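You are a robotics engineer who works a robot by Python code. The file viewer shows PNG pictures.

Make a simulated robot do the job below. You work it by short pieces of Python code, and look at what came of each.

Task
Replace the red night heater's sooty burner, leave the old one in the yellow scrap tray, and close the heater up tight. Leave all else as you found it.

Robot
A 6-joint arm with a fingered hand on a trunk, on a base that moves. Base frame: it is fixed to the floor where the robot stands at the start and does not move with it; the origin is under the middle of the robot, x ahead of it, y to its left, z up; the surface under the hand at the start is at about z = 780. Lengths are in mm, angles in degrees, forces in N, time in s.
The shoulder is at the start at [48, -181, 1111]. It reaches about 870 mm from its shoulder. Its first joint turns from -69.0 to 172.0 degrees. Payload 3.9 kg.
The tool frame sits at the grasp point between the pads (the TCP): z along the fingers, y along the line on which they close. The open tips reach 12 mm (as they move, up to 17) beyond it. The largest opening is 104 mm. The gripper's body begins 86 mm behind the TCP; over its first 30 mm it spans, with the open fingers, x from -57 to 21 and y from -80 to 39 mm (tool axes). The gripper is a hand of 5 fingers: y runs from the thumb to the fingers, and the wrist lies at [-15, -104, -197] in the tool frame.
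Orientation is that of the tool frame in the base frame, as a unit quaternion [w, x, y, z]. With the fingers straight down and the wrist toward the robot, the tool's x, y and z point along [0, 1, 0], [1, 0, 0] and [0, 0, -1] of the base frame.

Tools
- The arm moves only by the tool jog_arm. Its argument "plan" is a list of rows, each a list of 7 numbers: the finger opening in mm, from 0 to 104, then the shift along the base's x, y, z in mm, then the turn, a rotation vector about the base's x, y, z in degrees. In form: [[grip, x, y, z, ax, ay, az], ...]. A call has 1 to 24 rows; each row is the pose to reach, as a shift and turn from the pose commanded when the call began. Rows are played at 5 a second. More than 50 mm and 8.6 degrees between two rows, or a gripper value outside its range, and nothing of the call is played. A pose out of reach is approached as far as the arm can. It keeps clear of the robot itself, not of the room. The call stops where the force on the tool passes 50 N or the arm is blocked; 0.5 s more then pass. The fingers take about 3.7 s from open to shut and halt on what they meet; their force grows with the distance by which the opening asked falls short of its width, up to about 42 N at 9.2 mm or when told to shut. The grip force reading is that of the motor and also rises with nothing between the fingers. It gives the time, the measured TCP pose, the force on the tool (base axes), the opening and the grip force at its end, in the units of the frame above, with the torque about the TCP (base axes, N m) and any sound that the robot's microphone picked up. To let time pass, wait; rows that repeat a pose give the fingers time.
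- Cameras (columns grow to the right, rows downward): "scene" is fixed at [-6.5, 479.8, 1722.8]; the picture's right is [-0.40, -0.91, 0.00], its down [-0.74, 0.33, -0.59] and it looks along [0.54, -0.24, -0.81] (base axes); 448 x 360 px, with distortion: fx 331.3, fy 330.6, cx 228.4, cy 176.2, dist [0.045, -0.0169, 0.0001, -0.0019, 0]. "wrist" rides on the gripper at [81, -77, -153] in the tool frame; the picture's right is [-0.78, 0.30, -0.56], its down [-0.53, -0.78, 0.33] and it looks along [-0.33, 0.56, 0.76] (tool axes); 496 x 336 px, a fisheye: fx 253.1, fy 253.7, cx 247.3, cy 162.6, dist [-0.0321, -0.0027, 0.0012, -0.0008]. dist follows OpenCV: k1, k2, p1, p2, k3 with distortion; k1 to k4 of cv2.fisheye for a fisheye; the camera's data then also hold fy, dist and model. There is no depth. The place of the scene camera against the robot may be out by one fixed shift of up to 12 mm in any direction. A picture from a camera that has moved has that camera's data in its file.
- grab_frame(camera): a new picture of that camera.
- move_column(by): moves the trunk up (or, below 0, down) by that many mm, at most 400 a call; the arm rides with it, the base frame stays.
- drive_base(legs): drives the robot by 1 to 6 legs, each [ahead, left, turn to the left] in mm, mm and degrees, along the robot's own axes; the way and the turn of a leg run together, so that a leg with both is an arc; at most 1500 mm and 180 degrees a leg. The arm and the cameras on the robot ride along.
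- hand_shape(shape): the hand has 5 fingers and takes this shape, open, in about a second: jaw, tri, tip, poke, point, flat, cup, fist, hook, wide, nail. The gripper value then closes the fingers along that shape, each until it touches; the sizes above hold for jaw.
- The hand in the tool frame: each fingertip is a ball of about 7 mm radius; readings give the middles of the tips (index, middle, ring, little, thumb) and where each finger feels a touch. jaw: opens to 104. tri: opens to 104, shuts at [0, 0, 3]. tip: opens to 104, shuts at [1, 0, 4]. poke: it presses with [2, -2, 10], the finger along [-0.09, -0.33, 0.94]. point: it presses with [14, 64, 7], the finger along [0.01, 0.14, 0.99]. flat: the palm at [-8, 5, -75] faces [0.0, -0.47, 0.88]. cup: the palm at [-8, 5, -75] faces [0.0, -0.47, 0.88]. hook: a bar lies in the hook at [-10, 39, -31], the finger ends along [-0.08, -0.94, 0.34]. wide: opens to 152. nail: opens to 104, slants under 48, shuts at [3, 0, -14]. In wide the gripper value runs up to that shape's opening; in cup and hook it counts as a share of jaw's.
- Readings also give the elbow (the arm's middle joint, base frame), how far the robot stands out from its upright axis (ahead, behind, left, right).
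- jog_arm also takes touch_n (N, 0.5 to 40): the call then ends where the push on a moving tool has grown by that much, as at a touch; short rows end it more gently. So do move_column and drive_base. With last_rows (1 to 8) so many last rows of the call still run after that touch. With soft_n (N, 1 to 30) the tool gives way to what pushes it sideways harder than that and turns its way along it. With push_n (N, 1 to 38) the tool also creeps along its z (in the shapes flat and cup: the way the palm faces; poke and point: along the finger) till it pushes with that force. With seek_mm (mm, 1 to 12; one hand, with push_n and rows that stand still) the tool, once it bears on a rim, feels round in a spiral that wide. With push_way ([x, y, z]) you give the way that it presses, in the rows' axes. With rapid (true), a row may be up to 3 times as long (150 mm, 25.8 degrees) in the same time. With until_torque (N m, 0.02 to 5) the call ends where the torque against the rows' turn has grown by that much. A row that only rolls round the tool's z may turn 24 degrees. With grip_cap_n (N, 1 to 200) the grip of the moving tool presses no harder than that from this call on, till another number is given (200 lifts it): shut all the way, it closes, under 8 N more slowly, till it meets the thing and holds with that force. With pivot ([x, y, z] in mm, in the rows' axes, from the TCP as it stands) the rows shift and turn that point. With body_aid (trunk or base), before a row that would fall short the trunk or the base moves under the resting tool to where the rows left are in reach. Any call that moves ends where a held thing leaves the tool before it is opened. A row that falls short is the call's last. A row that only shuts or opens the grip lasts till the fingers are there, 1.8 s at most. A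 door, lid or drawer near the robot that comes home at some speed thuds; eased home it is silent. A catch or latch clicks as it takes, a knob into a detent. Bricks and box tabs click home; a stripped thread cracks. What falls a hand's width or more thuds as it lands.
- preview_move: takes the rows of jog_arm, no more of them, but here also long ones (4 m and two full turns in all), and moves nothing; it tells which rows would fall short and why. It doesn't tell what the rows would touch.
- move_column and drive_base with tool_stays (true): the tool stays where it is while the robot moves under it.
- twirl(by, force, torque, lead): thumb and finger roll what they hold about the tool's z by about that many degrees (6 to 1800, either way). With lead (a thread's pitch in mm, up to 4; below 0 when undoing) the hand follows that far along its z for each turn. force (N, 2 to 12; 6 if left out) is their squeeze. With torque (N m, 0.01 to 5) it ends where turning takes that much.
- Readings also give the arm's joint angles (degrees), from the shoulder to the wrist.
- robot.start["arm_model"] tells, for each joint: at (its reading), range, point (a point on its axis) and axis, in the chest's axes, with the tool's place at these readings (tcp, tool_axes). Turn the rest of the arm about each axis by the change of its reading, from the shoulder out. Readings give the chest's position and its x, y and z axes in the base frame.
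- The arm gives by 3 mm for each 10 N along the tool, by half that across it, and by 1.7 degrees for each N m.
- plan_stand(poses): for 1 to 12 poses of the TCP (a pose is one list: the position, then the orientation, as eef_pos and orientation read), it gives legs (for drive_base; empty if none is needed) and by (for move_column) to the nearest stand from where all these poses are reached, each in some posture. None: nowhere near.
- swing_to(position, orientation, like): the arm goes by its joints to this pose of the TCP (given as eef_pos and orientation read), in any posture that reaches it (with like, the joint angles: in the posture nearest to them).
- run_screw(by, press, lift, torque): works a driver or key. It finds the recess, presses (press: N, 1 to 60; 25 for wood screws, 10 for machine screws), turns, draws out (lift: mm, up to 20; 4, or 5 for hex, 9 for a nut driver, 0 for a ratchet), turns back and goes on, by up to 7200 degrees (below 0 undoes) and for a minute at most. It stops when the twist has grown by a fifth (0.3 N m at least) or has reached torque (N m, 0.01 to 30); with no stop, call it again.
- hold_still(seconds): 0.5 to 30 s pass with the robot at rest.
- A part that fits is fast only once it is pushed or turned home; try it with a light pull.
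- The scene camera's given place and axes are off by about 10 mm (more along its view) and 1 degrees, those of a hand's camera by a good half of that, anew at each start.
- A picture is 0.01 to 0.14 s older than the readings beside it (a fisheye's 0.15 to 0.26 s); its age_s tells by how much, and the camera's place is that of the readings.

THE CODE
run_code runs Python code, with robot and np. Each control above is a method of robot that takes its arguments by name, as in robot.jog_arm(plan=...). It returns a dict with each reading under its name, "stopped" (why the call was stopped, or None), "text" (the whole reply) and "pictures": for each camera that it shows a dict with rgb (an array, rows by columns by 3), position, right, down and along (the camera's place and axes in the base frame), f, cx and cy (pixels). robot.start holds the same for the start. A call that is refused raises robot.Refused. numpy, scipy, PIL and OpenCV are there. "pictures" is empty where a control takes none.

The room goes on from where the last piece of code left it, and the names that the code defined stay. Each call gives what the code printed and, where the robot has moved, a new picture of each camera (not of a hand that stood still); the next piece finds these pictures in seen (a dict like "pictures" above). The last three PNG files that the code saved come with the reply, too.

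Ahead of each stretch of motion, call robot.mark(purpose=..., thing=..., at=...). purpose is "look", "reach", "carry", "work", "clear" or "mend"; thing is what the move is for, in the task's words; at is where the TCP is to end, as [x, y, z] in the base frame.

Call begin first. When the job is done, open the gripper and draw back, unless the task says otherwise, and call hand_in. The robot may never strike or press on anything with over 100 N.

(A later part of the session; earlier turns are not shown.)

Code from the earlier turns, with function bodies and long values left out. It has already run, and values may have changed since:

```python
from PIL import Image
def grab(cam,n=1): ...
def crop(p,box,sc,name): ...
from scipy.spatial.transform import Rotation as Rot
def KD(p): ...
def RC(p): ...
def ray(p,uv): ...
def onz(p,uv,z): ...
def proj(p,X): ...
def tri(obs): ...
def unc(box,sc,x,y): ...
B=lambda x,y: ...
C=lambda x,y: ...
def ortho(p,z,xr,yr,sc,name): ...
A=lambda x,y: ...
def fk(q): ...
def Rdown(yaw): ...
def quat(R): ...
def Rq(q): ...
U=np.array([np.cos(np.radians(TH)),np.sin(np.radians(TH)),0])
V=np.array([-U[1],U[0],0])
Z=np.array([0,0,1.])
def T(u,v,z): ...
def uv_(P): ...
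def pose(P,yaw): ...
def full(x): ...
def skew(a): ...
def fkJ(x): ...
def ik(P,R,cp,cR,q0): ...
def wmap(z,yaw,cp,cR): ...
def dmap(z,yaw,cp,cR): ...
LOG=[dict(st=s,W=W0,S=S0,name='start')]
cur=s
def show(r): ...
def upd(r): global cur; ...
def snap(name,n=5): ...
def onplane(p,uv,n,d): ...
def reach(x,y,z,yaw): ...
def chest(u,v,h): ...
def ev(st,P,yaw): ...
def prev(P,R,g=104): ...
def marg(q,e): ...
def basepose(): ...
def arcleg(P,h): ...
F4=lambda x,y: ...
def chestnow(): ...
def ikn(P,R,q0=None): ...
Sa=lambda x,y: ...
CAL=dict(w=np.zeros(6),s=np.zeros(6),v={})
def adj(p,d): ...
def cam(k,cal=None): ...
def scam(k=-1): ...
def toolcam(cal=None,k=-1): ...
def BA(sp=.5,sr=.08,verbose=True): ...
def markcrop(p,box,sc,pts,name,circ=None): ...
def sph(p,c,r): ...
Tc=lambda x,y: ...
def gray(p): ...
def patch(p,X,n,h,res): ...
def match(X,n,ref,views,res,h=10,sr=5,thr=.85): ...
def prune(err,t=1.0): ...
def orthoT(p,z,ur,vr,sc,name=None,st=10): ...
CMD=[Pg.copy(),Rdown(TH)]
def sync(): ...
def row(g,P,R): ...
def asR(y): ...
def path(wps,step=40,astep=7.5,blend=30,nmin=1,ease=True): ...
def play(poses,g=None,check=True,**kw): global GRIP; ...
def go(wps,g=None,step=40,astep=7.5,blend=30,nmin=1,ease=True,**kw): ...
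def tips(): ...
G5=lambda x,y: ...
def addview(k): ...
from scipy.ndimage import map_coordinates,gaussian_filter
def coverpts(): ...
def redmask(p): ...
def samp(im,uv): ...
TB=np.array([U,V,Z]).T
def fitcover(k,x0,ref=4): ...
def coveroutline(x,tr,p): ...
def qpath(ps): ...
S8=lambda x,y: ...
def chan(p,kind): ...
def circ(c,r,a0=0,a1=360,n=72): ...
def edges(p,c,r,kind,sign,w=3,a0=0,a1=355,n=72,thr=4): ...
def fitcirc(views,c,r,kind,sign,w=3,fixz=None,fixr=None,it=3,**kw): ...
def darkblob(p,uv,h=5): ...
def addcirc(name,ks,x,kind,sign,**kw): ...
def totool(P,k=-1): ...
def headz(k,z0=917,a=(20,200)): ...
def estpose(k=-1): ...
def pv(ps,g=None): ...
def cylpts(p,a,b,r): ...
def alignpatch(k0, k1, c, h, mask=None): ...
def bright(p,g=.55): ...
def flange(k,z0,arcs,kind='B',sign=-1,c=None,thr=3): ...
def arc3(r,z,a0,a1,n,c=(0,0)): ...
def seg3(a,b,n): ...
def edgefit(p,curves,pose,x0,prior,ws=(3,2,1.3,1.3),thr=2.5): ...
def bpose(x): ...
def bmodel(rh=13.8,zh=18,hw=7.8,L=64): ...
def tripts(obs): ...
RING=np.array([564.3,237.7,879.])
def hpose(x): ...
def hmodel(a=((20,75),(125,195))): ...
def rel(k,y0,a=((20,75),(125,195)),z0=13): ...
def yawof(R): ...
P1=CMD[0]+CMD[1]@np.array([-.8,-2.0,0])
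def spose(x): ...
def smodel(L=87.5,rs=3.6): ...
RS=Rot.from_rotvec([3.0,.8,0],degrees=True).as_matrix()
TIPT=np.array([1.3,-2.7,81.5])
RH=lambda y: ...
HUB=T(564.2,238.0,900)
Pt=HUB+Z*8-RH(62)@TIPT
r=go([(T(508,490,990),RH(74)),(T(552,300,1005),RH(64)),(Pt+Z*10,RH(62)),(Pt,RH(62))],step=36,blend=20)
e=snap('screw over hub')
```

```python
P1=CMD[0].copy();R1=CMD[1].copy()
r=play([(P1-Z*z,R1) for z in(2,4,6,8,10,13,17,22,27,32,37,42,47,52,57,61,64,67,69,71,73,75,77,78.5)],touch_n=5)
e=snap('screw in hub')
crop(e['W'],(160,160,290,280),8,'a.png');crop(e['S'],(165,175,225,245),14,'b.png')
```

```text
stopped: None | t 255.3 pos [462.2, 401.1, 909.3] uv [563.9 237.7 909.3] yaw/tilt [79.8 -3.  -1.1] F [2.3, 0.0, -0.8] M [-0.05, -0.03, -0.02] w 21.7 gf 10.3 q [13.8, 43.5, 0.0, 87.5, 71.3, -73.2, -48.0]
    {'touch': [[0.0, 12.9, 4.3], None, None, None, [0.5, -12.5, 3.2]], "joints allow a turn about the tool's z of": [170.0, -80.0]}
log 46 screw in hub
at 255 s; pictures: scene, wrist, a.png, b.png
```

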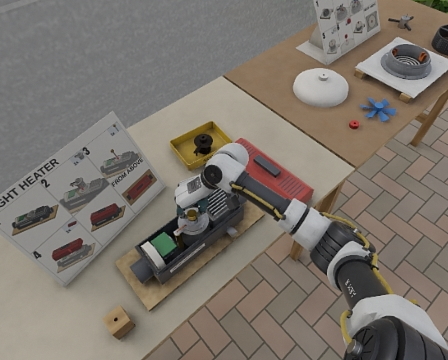

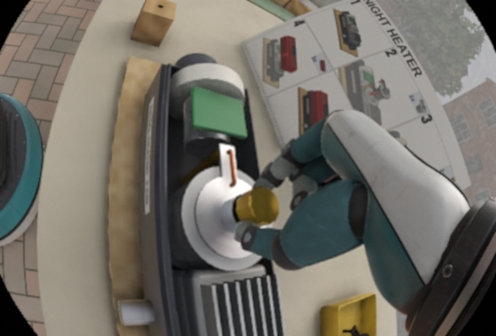

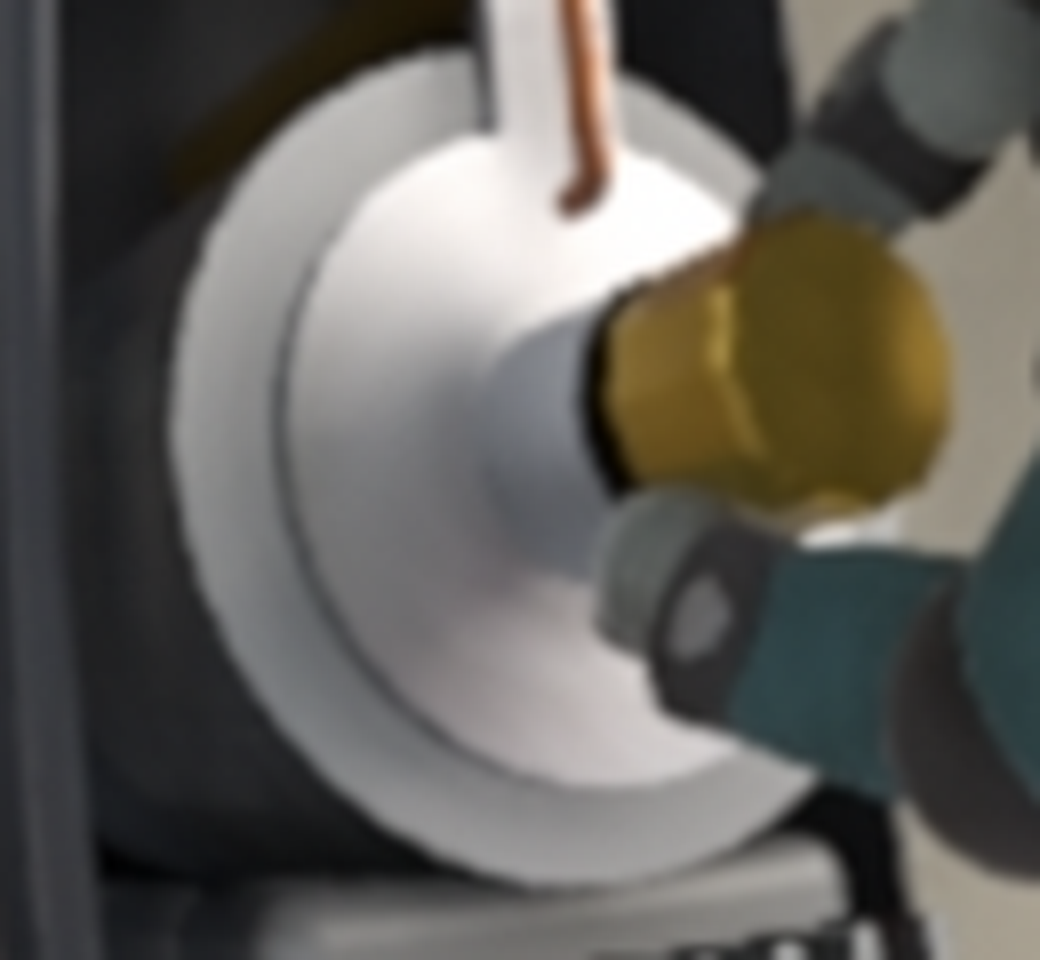

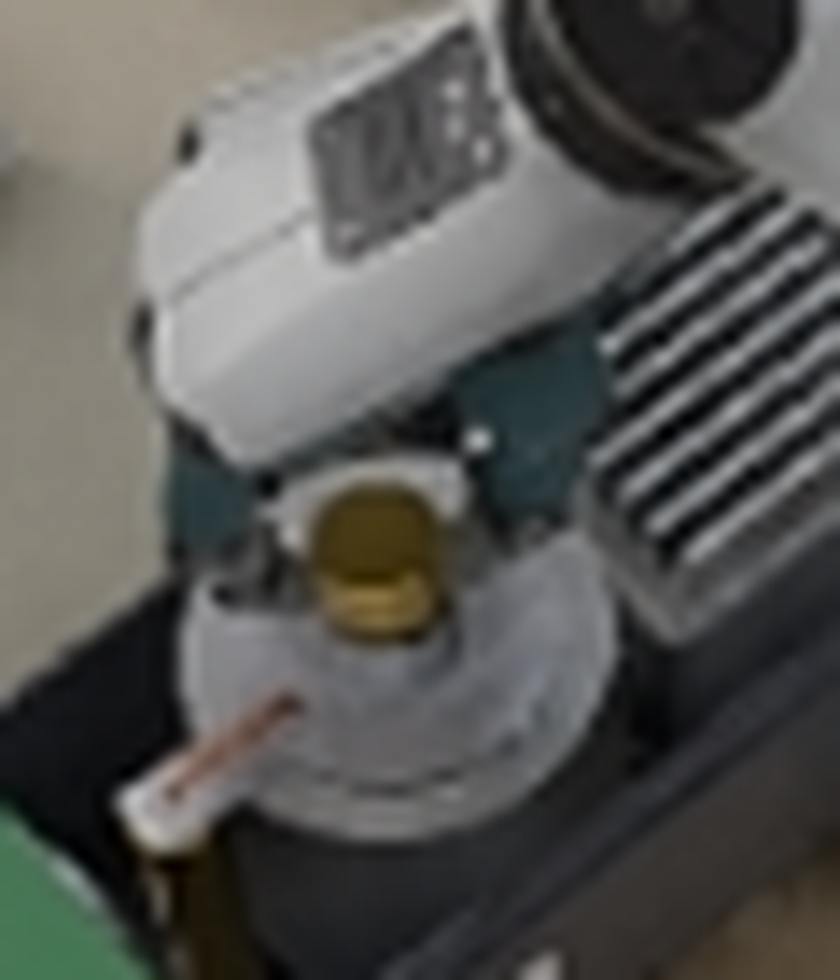

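```python
def headz2(k,z0=917,name=None):
    p=adj(LOG[k]['W'],CAL['w']);d=uv_(p['position'])-RING;a=np.degrees(np.arctan2(d[1],d[0]))
    def rng(a0,a1,r,z,n):
        t=np.linspace(a0,a1,n);return arc3(r,z,a0,a1,n)
    ring=[arc3(44.05,0,a-85,a+75,50)]
    xh,c1=edgefit(p,ring,hpose,np.zeros(6),[3,3,.7,.05,.05,.01],ws=(4,2,1.2,1.2))
    head=[arc3(14,-.5,a+95,a+250,30),arc3(14,-15.5,a-50,a+40,14)]
    hp=lambda x:(TB,TB@(RING+xh[:3]+x[:3]))
    xs,c2=edgefit(p,head,hp,np.array([0,0,z0-879.]),[.3,.3,5],ws=(3,2,1.2,1.2))
    print(k,'head top over ring %.2f'%xs[2],'in tool',totool(hp(xs)[1]+cam(k)['position']-p['position'],k))
    return markcrop(p,(170,160,290,280),4,[],name,c1+c2)
ims=[headz2(k,z) for k,z in[(13,915),(14,917),(15,920),(16,925),(46,919)]]
Image.fromarray(np.vstack([np.hstack(ims[:3]),np.hstack(ims[3:]+[ims[0]*0])])).save('a.png')
```

```text
fit [0.14, -0.82, 0.08, -0.0, 0.0, 0.0] sd [0.17, 0.1, 0.49, 0.05, 0.05, 0.01] n 45 / 50 med px 0.08
fit [2.2, -0.72, 33.82] sd [0.47, 0.25, 0.64] n 39 / 44 med px 0.29
13 head top over ring 33.82 in tool [-3.5  3.2  0.6]
fit [-0.37, 1.11, 0.03, -0.0, 0.0, -0.0] sd [0.16, 0.1, 0.48, 0.05, 0.05, 0.01] n 44 / 50 med px 0.03
fit [1.92, -0.88, 36.13] sd [0.49, 0.21, 0.65] n 39 / 44 med px 0.3
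14 head top over ring 36.13 in tool [-2.1  0.1  0.6]
fit [-0.77, -0.57, 0.86, -0.0, 0.0, -0.0] sd [0.11, 0.17, 0.55, 0.05, 0.05, 0.01] n 50 / 50 med px 0.1
fit [1.05, 0.12, 41.4] sd [0.21, 0.27, 0.39] n 40 / 44 med px 0.26
15 head top over ring 41.40 in tool [-0.2 -0.1 -2.1]
fit [0.61, 0.88, 2.05, -0.0, 0.0, 0.0] sd [0.12, 0.18, 0.63, 0.05, 0.05, 0.01] n 50 / 50 med px 0.1
fit [1.33, 0.36, 46.64] sd [0.25, 0.34, 0.51] n 42 / 44 med px 0.3
16 head top over ring 46.64 in tool [-0.4 -1.3 -2.2]
fit [0.39, 0.69, 0.41, 0.01, 0.0, 0.0] sd [0.19, 0.11, 0.49, 0.05, 0.05, 0.01] n 50 / 50 med px 0.1
fit [-5.01, -1.62, 46.31] sd [0.54, 0.24, 0.61] n 39 / 44 med px 0.49
46 head top over ring 46.31 in tool [  4.2  -3.3 -15.4]
at 255 s; pictures: a.png
```

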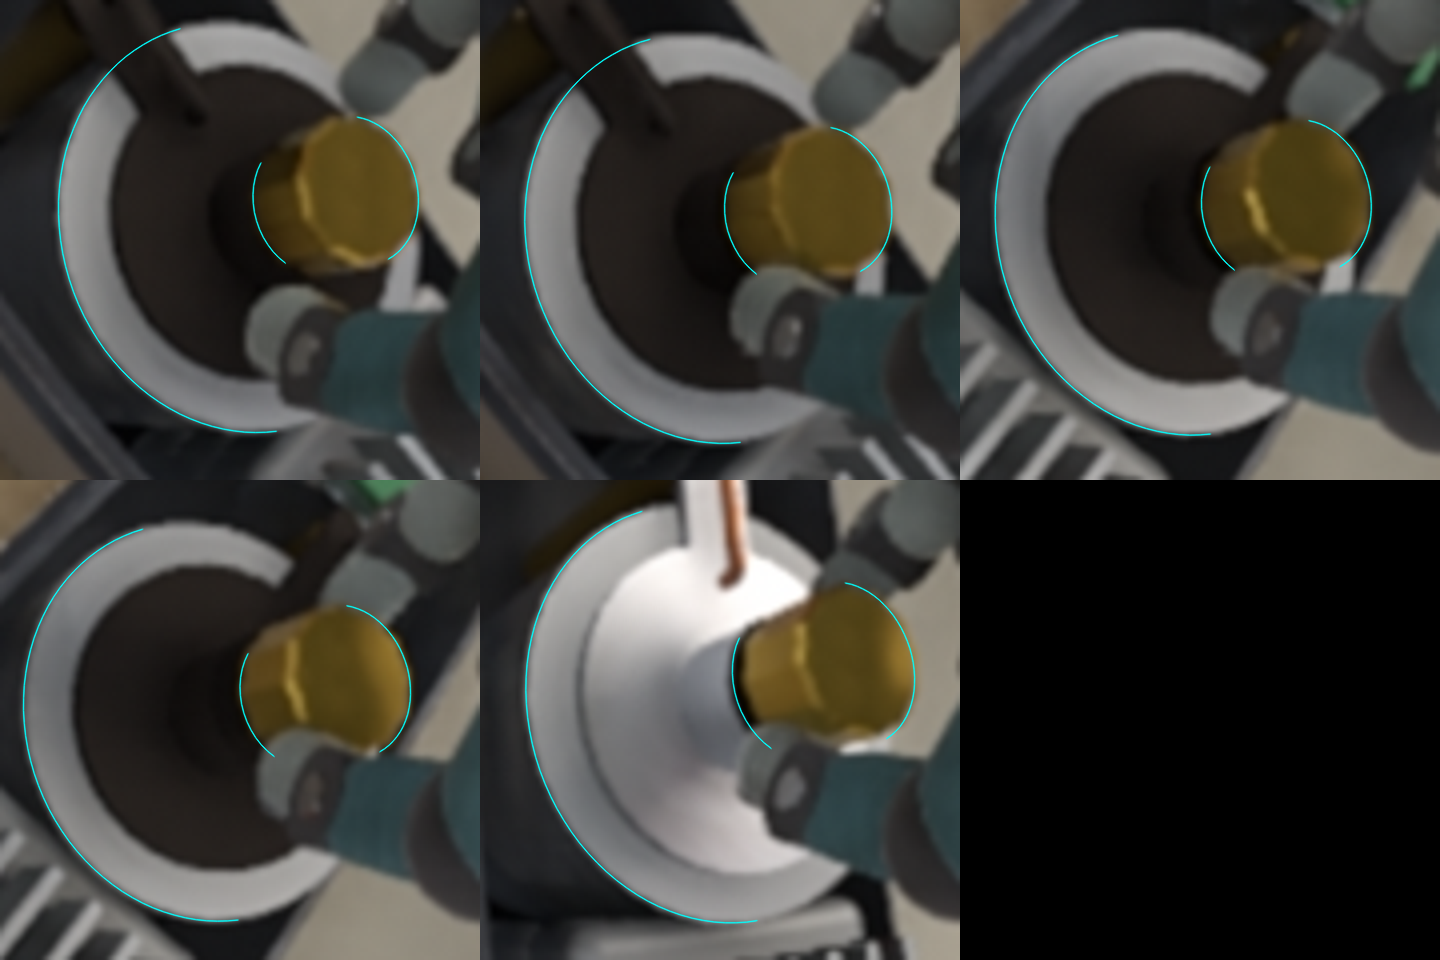

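```python
robot.mark(purpose='work',thing="burner's thumb screw",at=T(564,238,912).tolist())
P1=CMD[0].copy();ax=P1+CMD[1]@np.array([0,.6,3.5])
ps=[]
for i in range(1,15):
    Rz=Rot.from_euler('z',-8*i,degrees=True).as_matrix();ps.append((ax+Rz@(P1-ax)-Z*.05*i,Rz@CMD[1]))
r=play(ps,until_torque=0.15)
e=snap('first turn');Image.fromarray(headz2(len(LOG)-1,919)).save('b.png')
crop(e['W'],(160,160,290,280),8,'a.png')
```

```text
stopped: None | t 258.5 pos [461.7, 401.0, 909.2] uv [563.4 237.7 909.2] yaw/tilt [-31.9  -3.4  -0.8] F [2.5, -1.3, -0.1] M [-0.02, 0.03, 0.0] w 21.9 gf 9.9 q [15.9, 11.5, 0.0, 89.7, -25.5, -88.1, 62.4]
    {'touch': [[0.1, 14.7, 3.5], None, None, None, [0.1, -12.9, 2.9]], "joints allow a turn about the tool's z of": [70.0, -190.0]}
log 47 first turn
fit [0.09, 0.04, 1.1, 0.0, -0.0, 0.0] sd [0.07, 0.21, 0.53, 0.05, 0.05, 0.01] n 46 / 50 med px 0.1
fit [-0.15, 5.1, 45.5] sd [0.14, 0.5, 0.56] n 37 / 44 med px 0.31
47 head top over ring 45.50 in tool [  3.5  -3.4 -15.5]
at 258 s; pictures: scene, wrist, b.png, a.png
```

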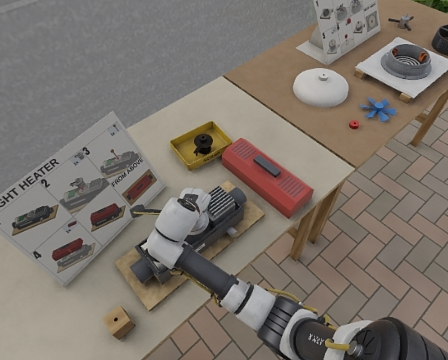

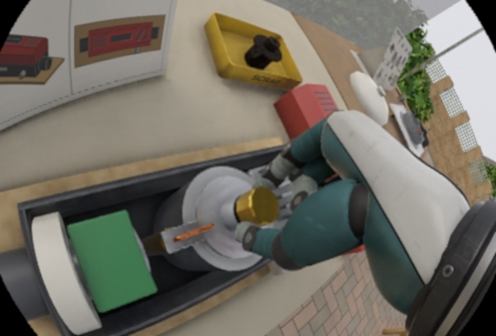

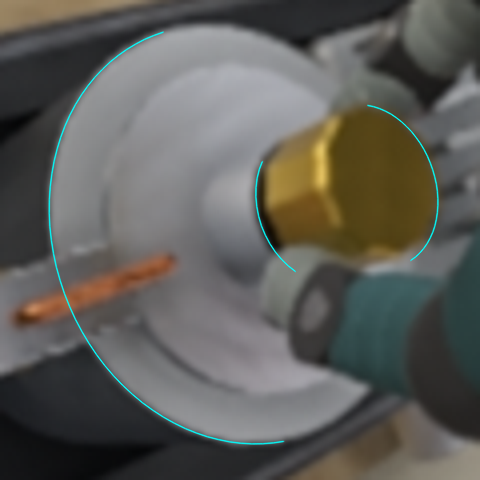

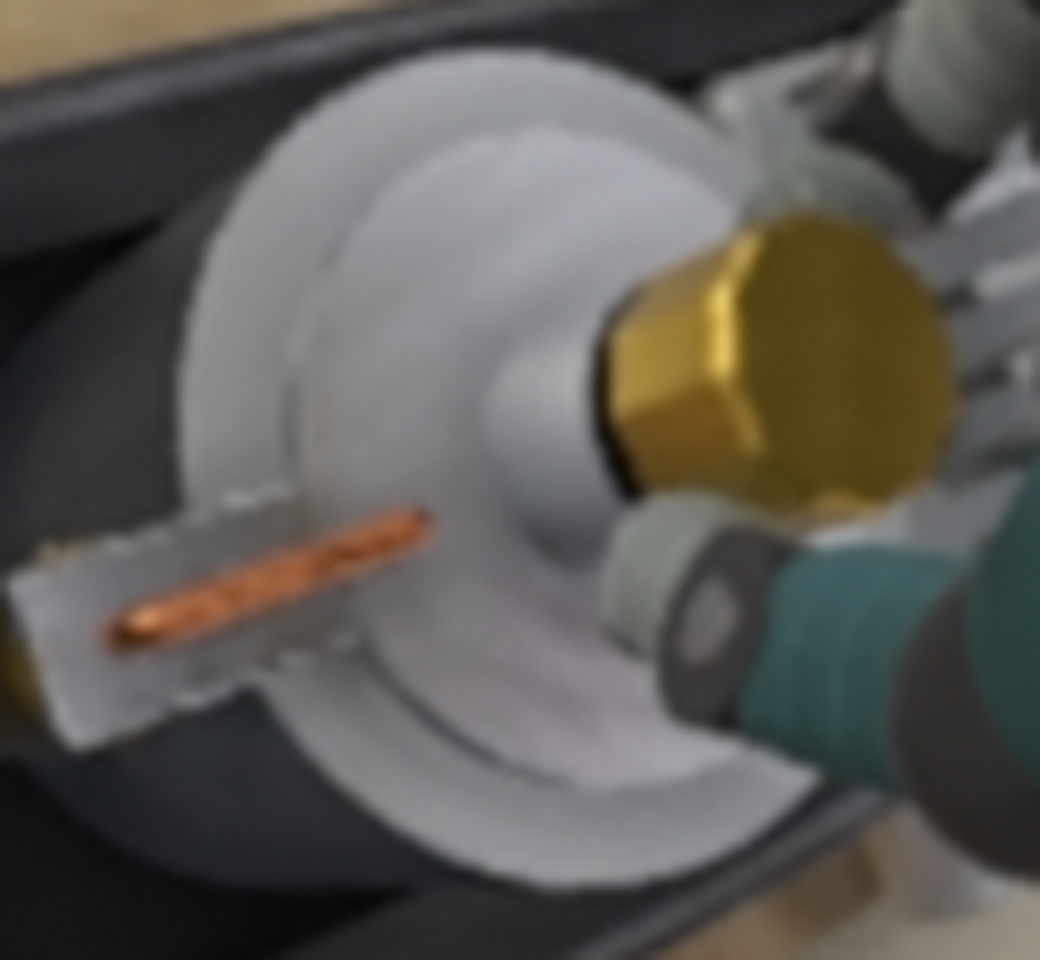

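```python
r=play([tuple(CMD)],g=35)
P2=ax.copy();P2[2]=CMD[0][2]+5.0
r=go([(P2,25)],step=30,astep=8)
e=snap('regrip');Image.fromarray(headz2(len(LOG)-1,918)).save('b.png');k=len(LOG)-1
p=cam(k);xh,_=edgefit(p,[arc3(44.05,0,100,235,50)],hpose,np.zeros(6),[3,3,.7,.05,.05,.01],ws=(4,2,1.2,1.2));print('axis in tool',totool(hpose(xh)[1]+Z*31,k))
crop(e['W'],(160,160,290,280),8,'a.png')
```

```text
stopped: None | t 259.8 pos [461.6, 401.1, 909.7] uv [563.4 237.8 909.7] yaw/tilt [-31.9  -3.2  -0.9] F [0.3, -0.7, -0.1] M [-0.01, -0.01, 0.03] w 35.4 gf 0.1 q [16.0, 11.5, 0.0, 89.3, -25.4, -88.0, 62.4]
    {'mean force': [0.49, -0.39, 0.16], "joints allow a turn about the tool's z of": [70.0, -190.0]}
stopped: None | t 262.4 pos [463.1, 401.5, 916.0] uv [564.9 237.8 916. ] yaw/tilt [43.  -0.2 -0.1] F [-0.3, -0.2, -0.5] M [-0.01, 0.02, -0.03] w 35.8 gf 0.1 q [5.8, 38.7, 0.0, 100.5, 40.2, -66.7, -1.1]
    {"joints allow a turn about the tool's z of": [140.0, -110.0]}
log 48 regrip
fit [0.33, 0.5, 0.97, 0.0, 0.0, 0.0] sd [0.21, 0.12, 0.65, 0.05, 0.05, 0.01] n 45 / 50 med px 0.1
fit [-4.48, 1.28, 45.55] sd [0.38, 0.19, 0.52] n 39 / 44 med px 0.28
48 head top over ring 45.55 in tool [  3.8  -3.4 -10.7]
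fit [0.48, 0.4, 0.5, -0.0, 0.0, 0.0] sd [0.2, 0.14, 0.64, 0.05, 0.05, 0.01] n 50 / 50 med px 0.1
axis in tool [0.6 0.2 4.3]
at 262 s; pictures: scene, wrist, b.png, a.png
```

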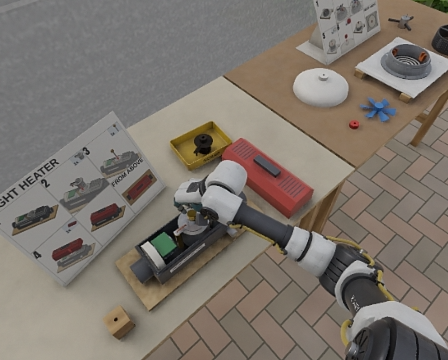

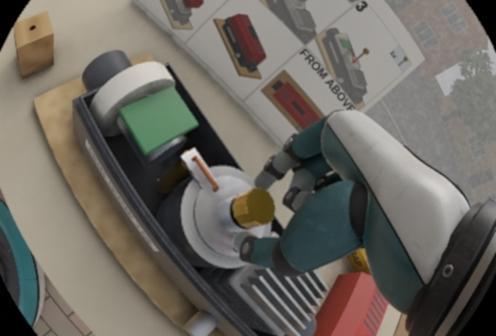

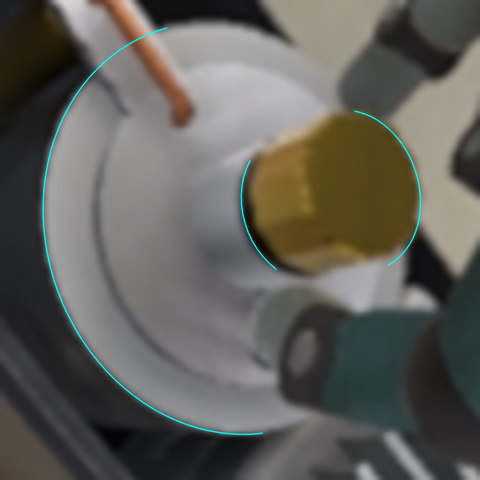

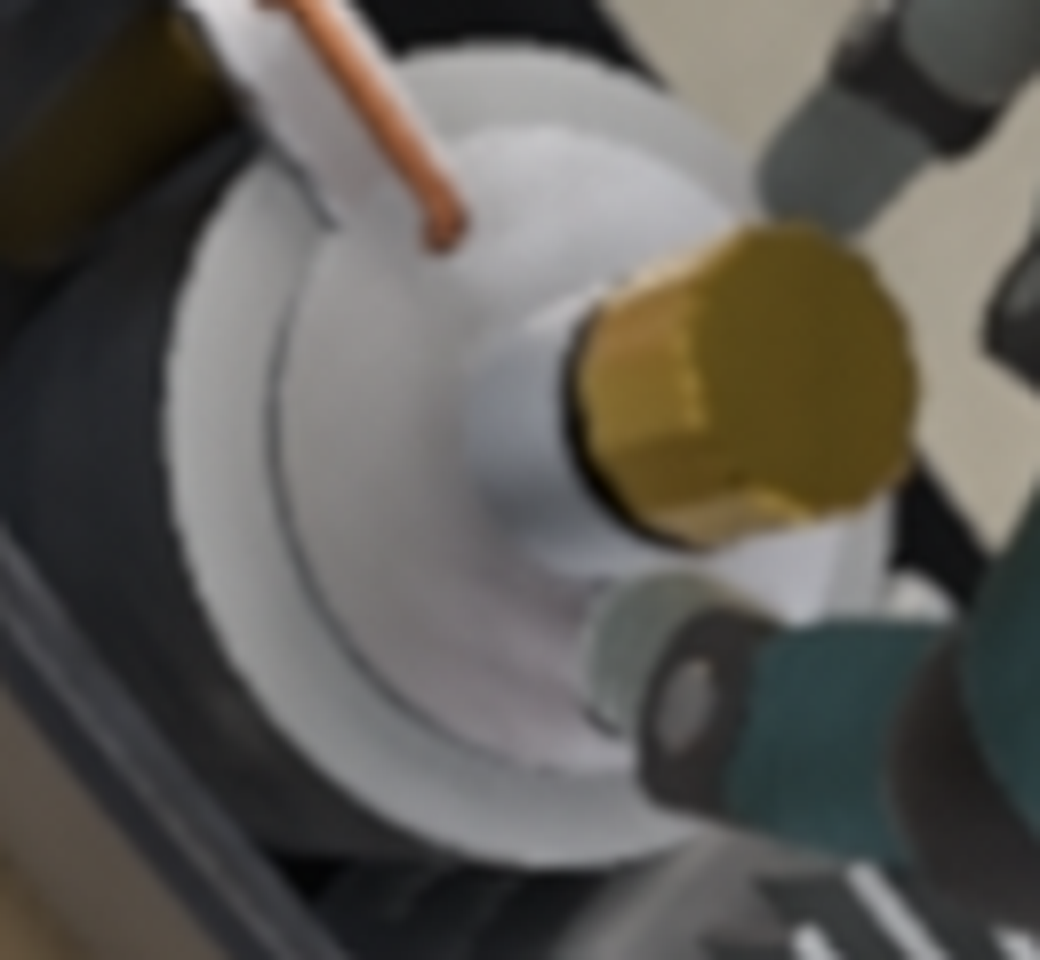

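```python
r=upd(robot.twirl(by=1440,force=10,lead=1.25,torque=0.25));print(r['text'][-400:])
e=snap('tighten1');Image.fromarray(headz2(len(LOG)-1,916)).save('b.png')
crop(e['W'],(160,160,290,280),8,'a.png')
```

```text
stopped: the twist at the wrist rose to the torque asked for | t 357.6 pos [469.0, 416.9, 908.0] uv [575.3 250.6 908. ] yaw/tilt [77.3 -1.   0.2] F [0.4, -0.7, -0.7] M [-0.01, -0.02, 0.0] w 53.4 gf 0.0 q [17.6, 39.0, 0.0, 85.5, 64.8, -76.5, -44.7]
    {'mean force': [2.03, -1.14, -0.35], 'touch': [None, None, None, None, [0.2, -28.5, 3.0]], 'fingers rolled': 1198.0, 'strokes': 30}
, -76.5, -44.7]
elbow: [160.4, 206.1, 1081.5]
trunk travel left (down, up): [-422.0, 35.0]
robot x, y, heading: [-159.0, 460.6, 35.0]
stands out: [547.0, 289.0, 287.0, 533.0]
chest position: [-181.7, 438.6, 1319.7]
chest axes: [[0.8161, 0.5779, -0.0046], [-0.5779, 0.8161, 0.0038], [0.006, -0.0004, 1.0]]
fingers rolled: 1198.0
strokes: 30
stopped: the twist at the wrist rose to the torque asked for
log 49 tighten1
fit [-0.56, -0.11, 1.04, 0.01, 0.0, 0.0] sd [0.15, 0.08, 0.53, 0.05, 0.05, 0.01] n 50 / 50 med px 0.1
fit [1.57, 0.16, 34.27] sd [0.39, 0.11, 0.51] n 44 / 44 med px 0.21
49 head top over ring 34.27 in tool [  1.  -15.4  -6.2]
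at 358 s; pictures: scene, wrist, b.png, a.png
```

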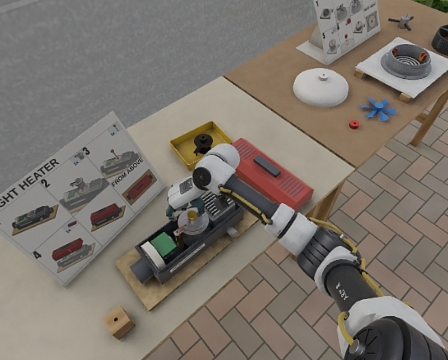

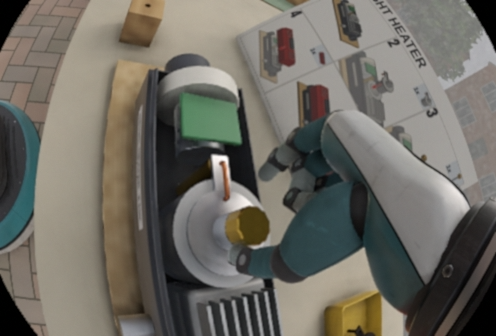

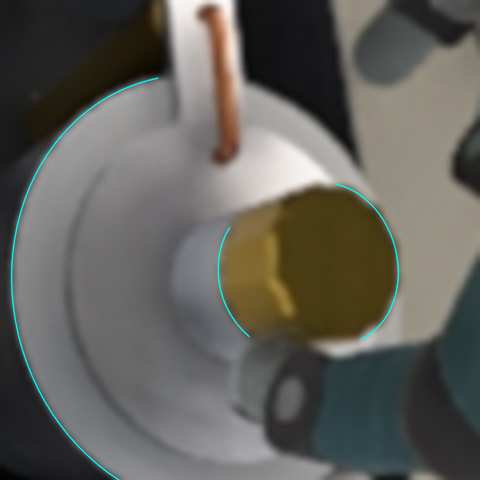

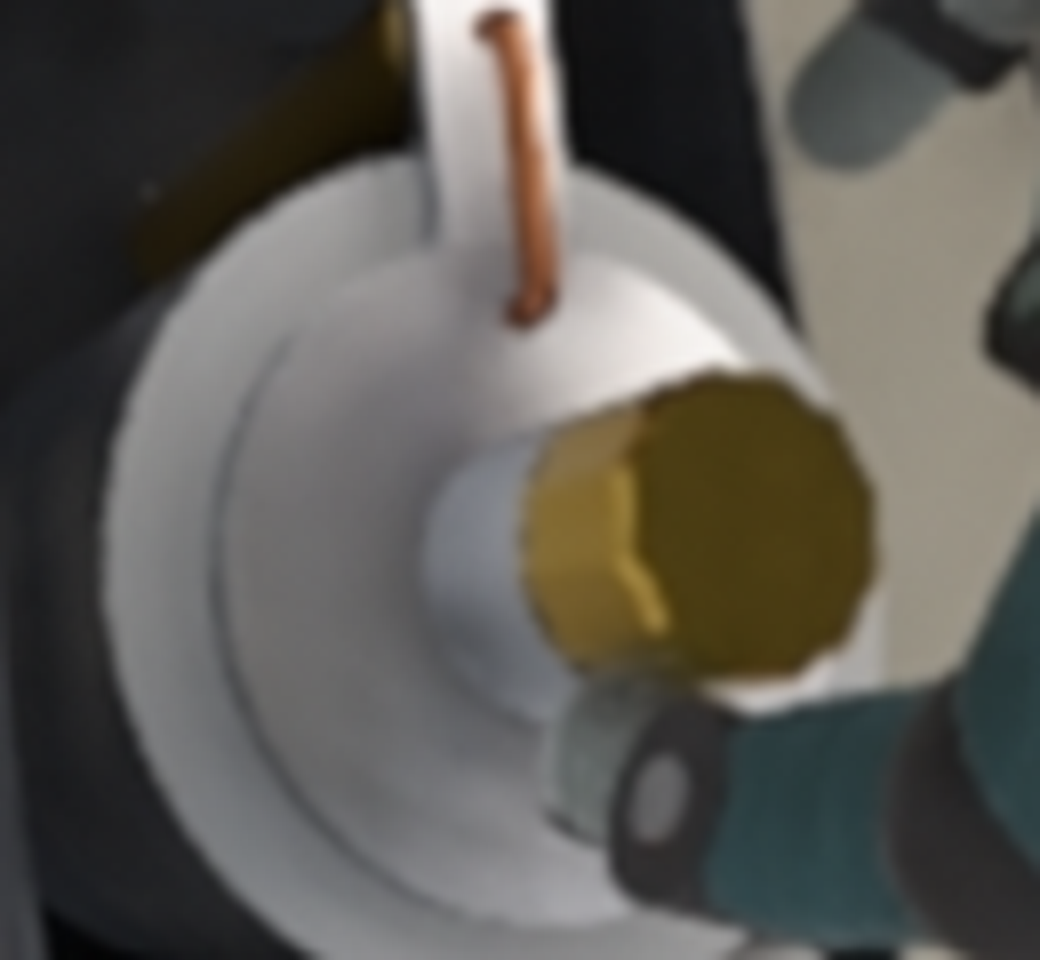

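```python
k=len(LOG)-1
def axis_in_tool(k):
    p=cam(k);d=uv_(p['position'])-RING;a=np.degrees(np.arctan2(d[1],d[0]))
    xh,_=edgefit(p,[arc3(44.05,0,a-70,a+70,50)],hpose,np.zeros(6),[3,3,.7,.05,.05,.01],ws=(4,2,1.2,1.2));return totool(hpose(xh)[1]+Z*32,k)
a=axis_in_tool(k);print(a,cur['fingertips'])
CMD[0],CMD[1]=estpose();GRIP=53
P2=CMD[0]+CMD[1]@a;print(uv_(P2))
robot.mark(purpose='work',thing="burner's thumb screw",at=P2.tolist())
ps=path([(P2,62)],step=6,ease=False)
r=play(ps,g=[53]*(len(ps)-1)+[37])
e=snap('recentred');print(axis_in_tool(len(LOG)-1),cur['fingertips'])
crop(e['W'],(160,160,290,280),8,'a.png')
```

```text
fit [-0.54, -0.14, 1.02, 0.0, 0.0, 0.0] sd [0.2, 0.08, 0.68, 0.05, 0.05, 0.01] n 50 / 50 med px 0.1
[  2.3 -16.4  -3.9] [[-0.3, 32.9, 3.5], [-8.3, -4.4, -48.1], [-24.2, -6.5, -55.0], [-35.7, -7.5, -61.6], [-0.5, -36.6, 3.6]]
[564.4 237.6 911.8]
stopped: None | t 358.7 pos [463.9, 400.9, 912.4] uv [565.5 236.9 912.4] yaw/tilt [80.  -0.1  0.2] F [0.3, 0.0, 0.5] M [0.06, 0.04, -0.01] w 40.8 gf 4.7 q [16.6, 41.7, 0.0, 86.2, 67.9, -77.9, -46.9]
    {"joints allow a turn about the tool's z of": [170.0, -70.0]}
log 50 recentred
fit [1.52, 0.99, 0.63, 0.0, 0.0, 0.0] sd [0.21, 0.1, 0.64, 0.05, 0.05, 0.01] n 50 / 50 med px 0.1
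[ 0.8 -0.4  1.7] [[0.0, 26.7, 4.2], [-8.3, -4.4, -48.1], [-24.2, -6.5, -55.0], [-36.8, -8.5, -62.0], [0.0, -26.7, 2.5]]
at 359 s; pictures: scene, wrist, a.png
```

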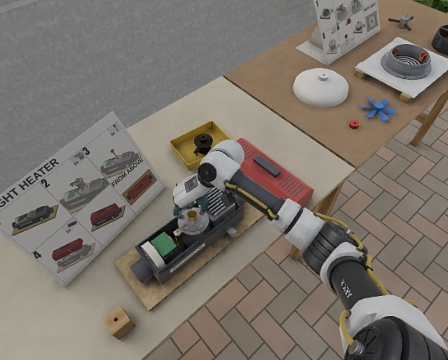

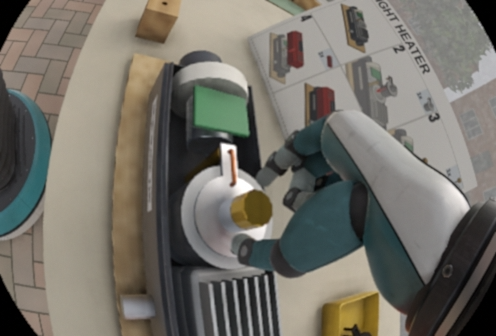

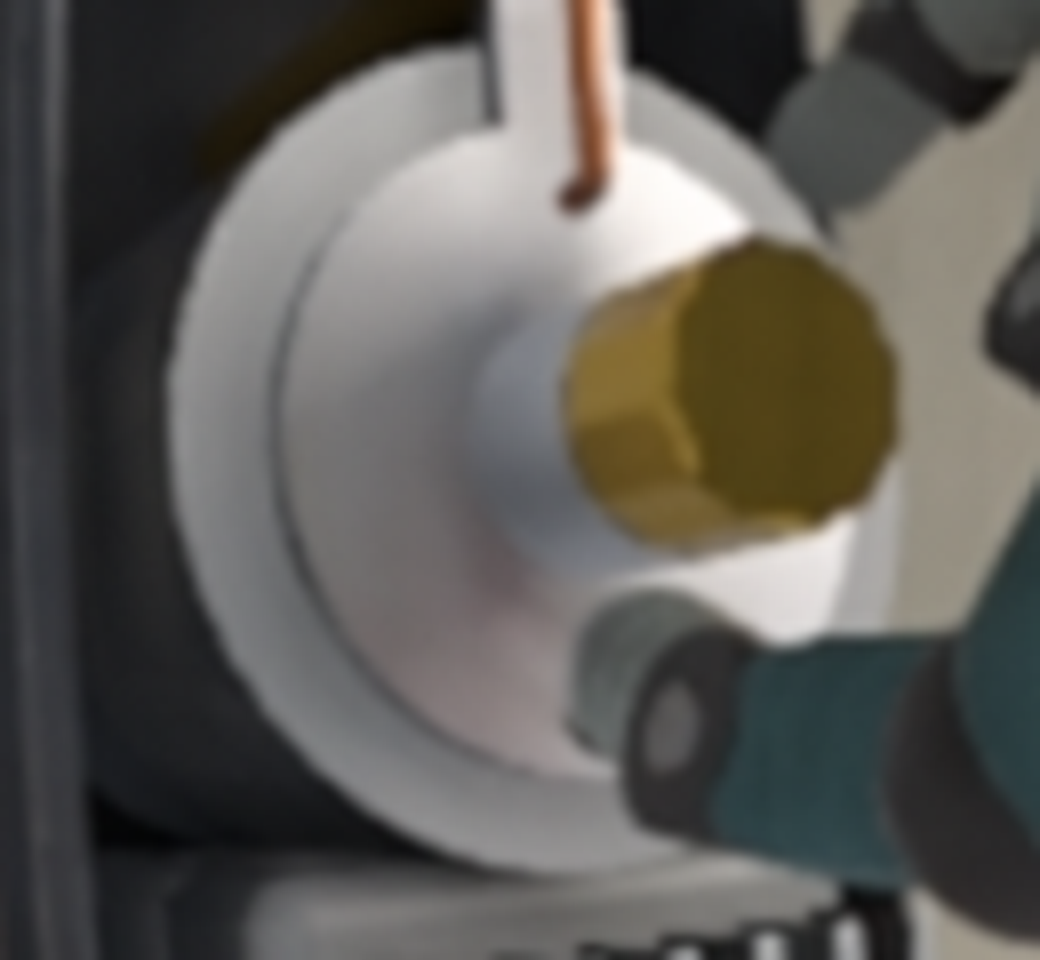

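```python
r=play([tuple(CMD)]*2,g=0,grip_cap_n=22)
e=snap('snug grip');crop(e['W'],(160,160,290,280),8,'a.png')
P1=CMD[0].copy()
r=play([(P1,asR(62-3*i)) for i in range(1,25)],until_torque=0.35)
print(cur['fingertips'])
e=snap('snugged');crop(e['W'],(160,160,290,280),8,'b.png')
```

```text
stopped: None | t 360.4 pos [464.7, 399.5, 912.0] uv [565.8 235.4 912. ] yaw/tilt [79.9 -0.1  0.1] F [2.4, -1.4, 0.3] M [0.06, -0.02, -0.11] w 22.7 gf 22.2 q [16.6, 41.7, 0.0, 86.2, 67.8, -77.8, -46.9]
    {'mean force': [0.2, -0.58, -0.21], 'touch': [[1.6, 14.3, 4.5], None, None, None, [0.7, -13.3, 3.6]], "joints allow a turn about the tool's z of": [170.0, -70.0]}
log 51 snug grip
stopped: stopped in row 17: the torque grew by the amount asked; the commanded pose is now the measured one | t 365.8 pos [463.1, 400.8, 913.0] uv [564.7 237.1 913. ] yaw/tilt [35.   0.2 -0.1] F [1.9, -3.2, 0.0] M [0.06, -0.03, 0.29] w 22.2 gf 22.1 q [5.4, 36.0, 0.0, 101.3, 32.1, -67.7, 7.3]
    {'touch': [[4.0, 13.4, 3.8], None, None, None, [-3.1, -13.3, 2.2]], "joints allow a turn about the tool's z of": [130.0, -110.0], 'stopped in row 17': 'the torque grew by the amount asked; the commanded pose is now the measured one'}
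[[4.9, 17.5, 3.6], [-8.1, -2.4, -58.7], [-24.9, -3.7, -65.1], [-37.7, -5.2, -70.1], [-3.4, -16.9, 2.8]]
log 52 snugged
at 366 s; pictures: scene, wrist, a.png, b.png
```

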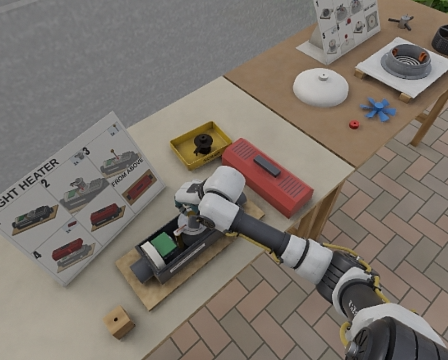

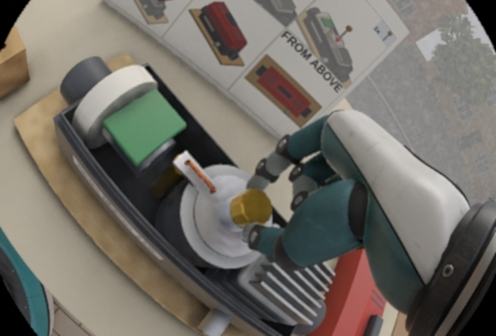

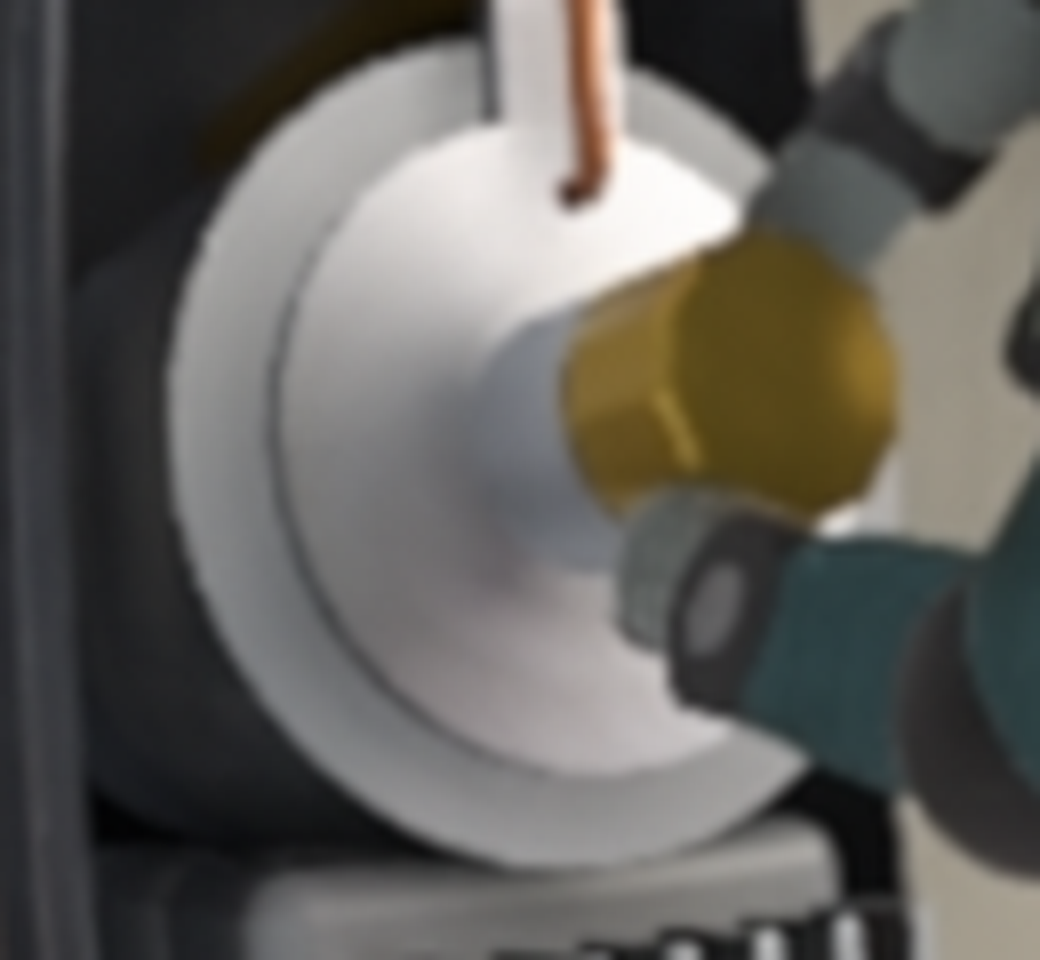

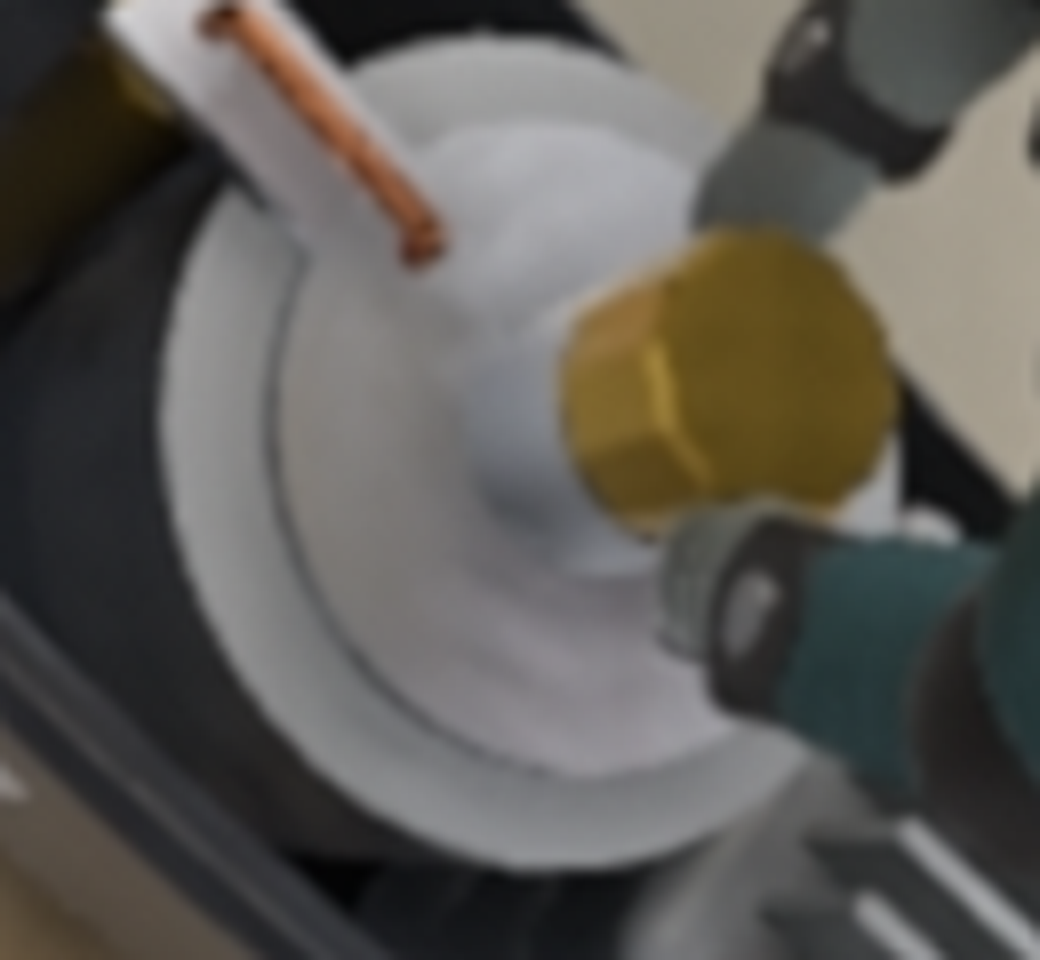

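```python
def phase(k,z=914.3):
    p=cam(k);d=uv_(p['position'])-RING;a=np.degrees(np.arctan2(d[1],d[0]))
    import io,contextlib
    with contextlib.redirect_stdout(io.StringIO()):
        xs,_=edgefit(p,[arc3(14,0,a+90,a+270,40)],lambda x:(TB,TB@(RING+x[:3])),np.array([0,0,z-879.]),[3,3,.01],ws=(4,2,1.2,1.2))
    c=TB@(RING+xs);th=np.radians(np.arange(a+95,a+265,1.5));g=np.arange(12.8,15.3,.03);rr=[]
    ims=[gaussian_filter(p['rgb'][...,i].astype(float),.5) for i in range(3)]
    for t in th:
        uv=proj(p,c+g[:,None]*(U*np.cos(t)+V*np.sin(t)));gr=np.linalg.norm([np.gradient(map_coordinates(im,[uv[:,1],uv[:,0]],order=3)) for im in ims],axis=0);rr.append(g[gr.argmax()])
    rr=np.array(rr);out=[]
    for n in(10,12,14,16):
        Am=np.c_[np.ones_like(th),np.cos(th),np.sin(th),np.cos(2*th),np.sin(2*th),np.cos(n*th),np.sin(n*th)];co=np.linalg.lstsq(Am,rr,rcond=None)[0];out.append((n,round(float(np.hypot(*co[-2:])),2),round(float(np.degrees(np.arctan2(co[-1],co[-2]))/n%(360/n)),1)))
    print(k,out)
for k in(12,13,49,50,51,52):phase(k)
```

```text
12 [(10, 0.05, 22.3), (12, 0.28, 10.2), (14, 0.16, 16.6), (16, 0.02, 20.3)]
13 [(10, 0.21, 3.2), (12, 0.3, 11.0), (14, 0.12, 11.4), (16, 0.06, 15.7)]
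49 [(10, 0.07, 27.9), (12, 0.22, 6.3), (14, 0.09, 6.9), (16, 0.03, 18.5)]
50 [(10, 0.03, 16.2), (12, 0.18, 7.8), (14, 0.07, 8.7), (16, 0.02, 22.4)]
51 [(10, 0.16, 29.0), (12, 0.34, 6.3), (14, 0.1, 11.7), (16, 0.04, 4.5)]
52 [(10, 0.35, 32.9), (12, 0.31, 12.7), (14, 0.26, 8.9), (16, 0.1, 21.7)]
at 366 s; pictures: none, as the robot has not moved
```

```python
y0=yawof(CMD[1]);P1=CMD[0].copy();R1=CMD[1].copy()
r=play([(P1,Rot.from_euler('z',-2*i,degrees=True).as_matrix()@R1) for i in range(1,19)],until_torque=0.2,grip_cap_n=32)
print(cur['fingertips'])
e=snap('snugged2');crop(e['W'],(160,160,290,280),8,'b.png');phase(len(LOG)-1)
```

```text
stopped: stopped in row 4: the torque grew by the amount asked; the commanded pose is now the measured one | t 367.4 pos [462.5, 401.4, 911.2] uv [564.3 237.8 911.2] yaw/tilt [29.1 -0.   0.2] F [-0.5, 1.5, -0.7] M [-0.01, 0.02, 0.44] w 19.2 gf 31.2 q [5.5, 33.9, 0.0, 101.8, 26.8, -68.9, 13.6]
    {'touch': [[1.2, 14.3, 2.4], None, None, None, [-4.2, -12.4, 2.2]], "joints allow a turn about the tool's z of": [120.0, -120.0], 'stopped in row 4': 'the torque grew by the amount asked; the commanded pose is now the measured one'}
[[1.9, 16.4, 3.1], [-8.1, -2.4, -58.7], [-24.9, -3.7, -65.1], [-37.7, -5.2, -70.1], [-6.2, -16.6, 2.3]]
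log 53 snugged2
53 [(10, 0.24, 34.0), (12, 0.3, 30.0), (14, 0.07, 25.3), (16, 0.11, 14.0)]
at 367 s; pictures: scene, wrist, b.png
```

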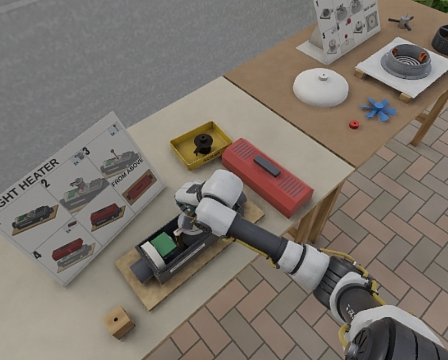

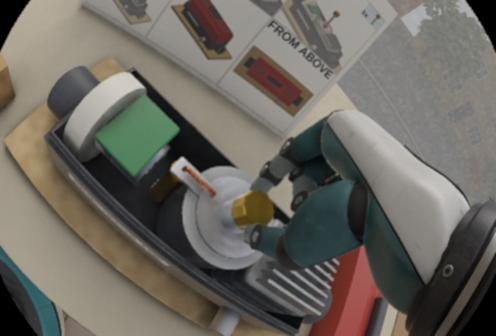

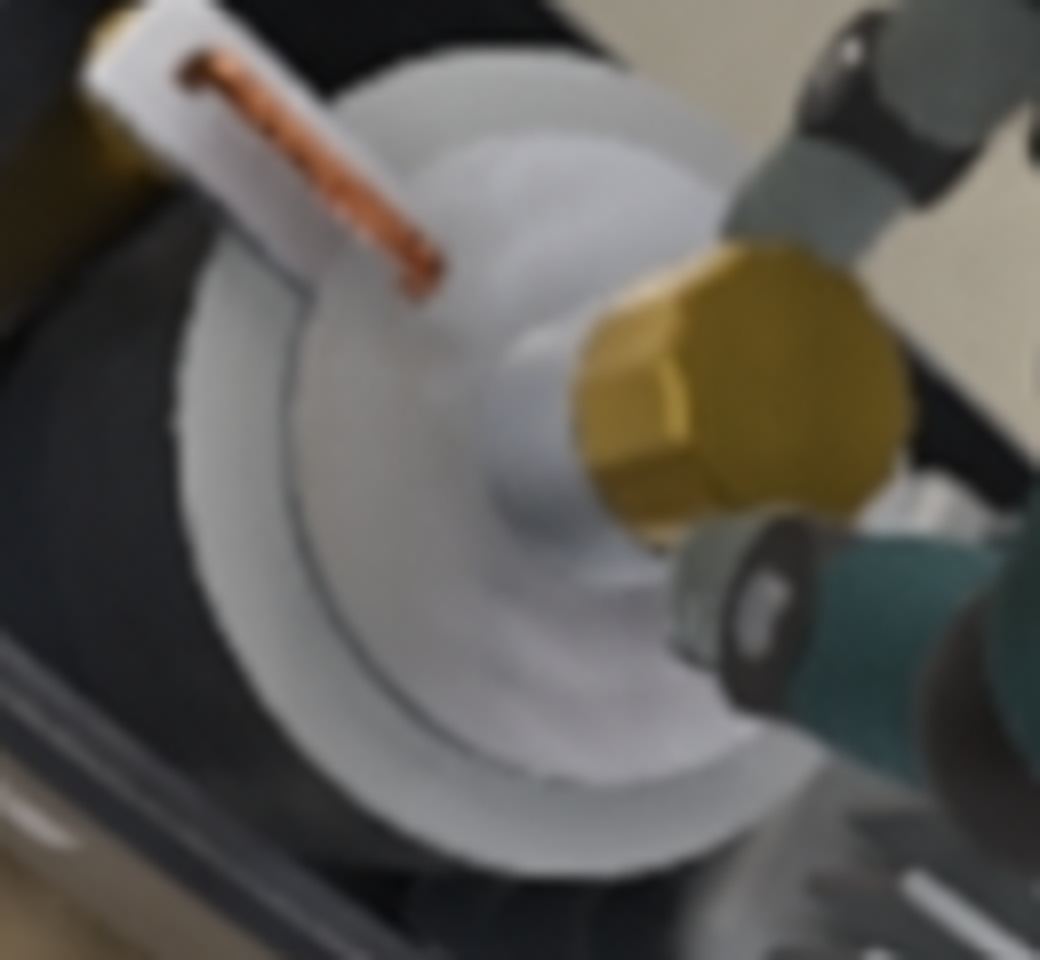

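```python
robot.mark(purpose='clear',thing="burner's thumb screw",at=T(564,215,975).tolist())
r=play([tuple(CMD)],g=44)
e=snap('screw released');crop(e['W'],(160,160,290,280),8,'b.png');phase(len(LOG)-1);headz2(len(LOG)-1,915);
```

```text
stopped: None | t 368.7 pos [462.4, 401.2, 911.6] uv [564.2 237.7 911.6] yaw/tilt [28.2  0.2  0.3] F [0.0, 0.3, 0.1] M [0.0, -0.01, -0.01] w 45.0 gf 0.0 q [5.5, 33.6, 0.0, 101.8, 26.0, -69.2, 14.4]
    {'mean force': [0.1, 0.74, -0.38], "joints allow a turn about the tool's z of": [120.0, -120.0]}
log 54 screw released
54 [(10, 0.07, 5.6), (12, 0.2, 0.1), (14, 0.13, 25.5), (16, 0.13, 14.8)]
fit [0.28, 0.67, 1.17, 0.0, -0.0, -0.0] sd [0.17, 0.14, 0.57, 0.05, 0.05, 0.01] n 46 / 50 med px 0.09
fit [1.06, -0.91, 34.92] sd [0.38, 0.29, 0.6] n 42 / 44 med px 0.28
54 head top over ring 34.92 in tool [-0.8  0.3 -2.1]
at 369 s; pictures: scene, wrist, b.png
```

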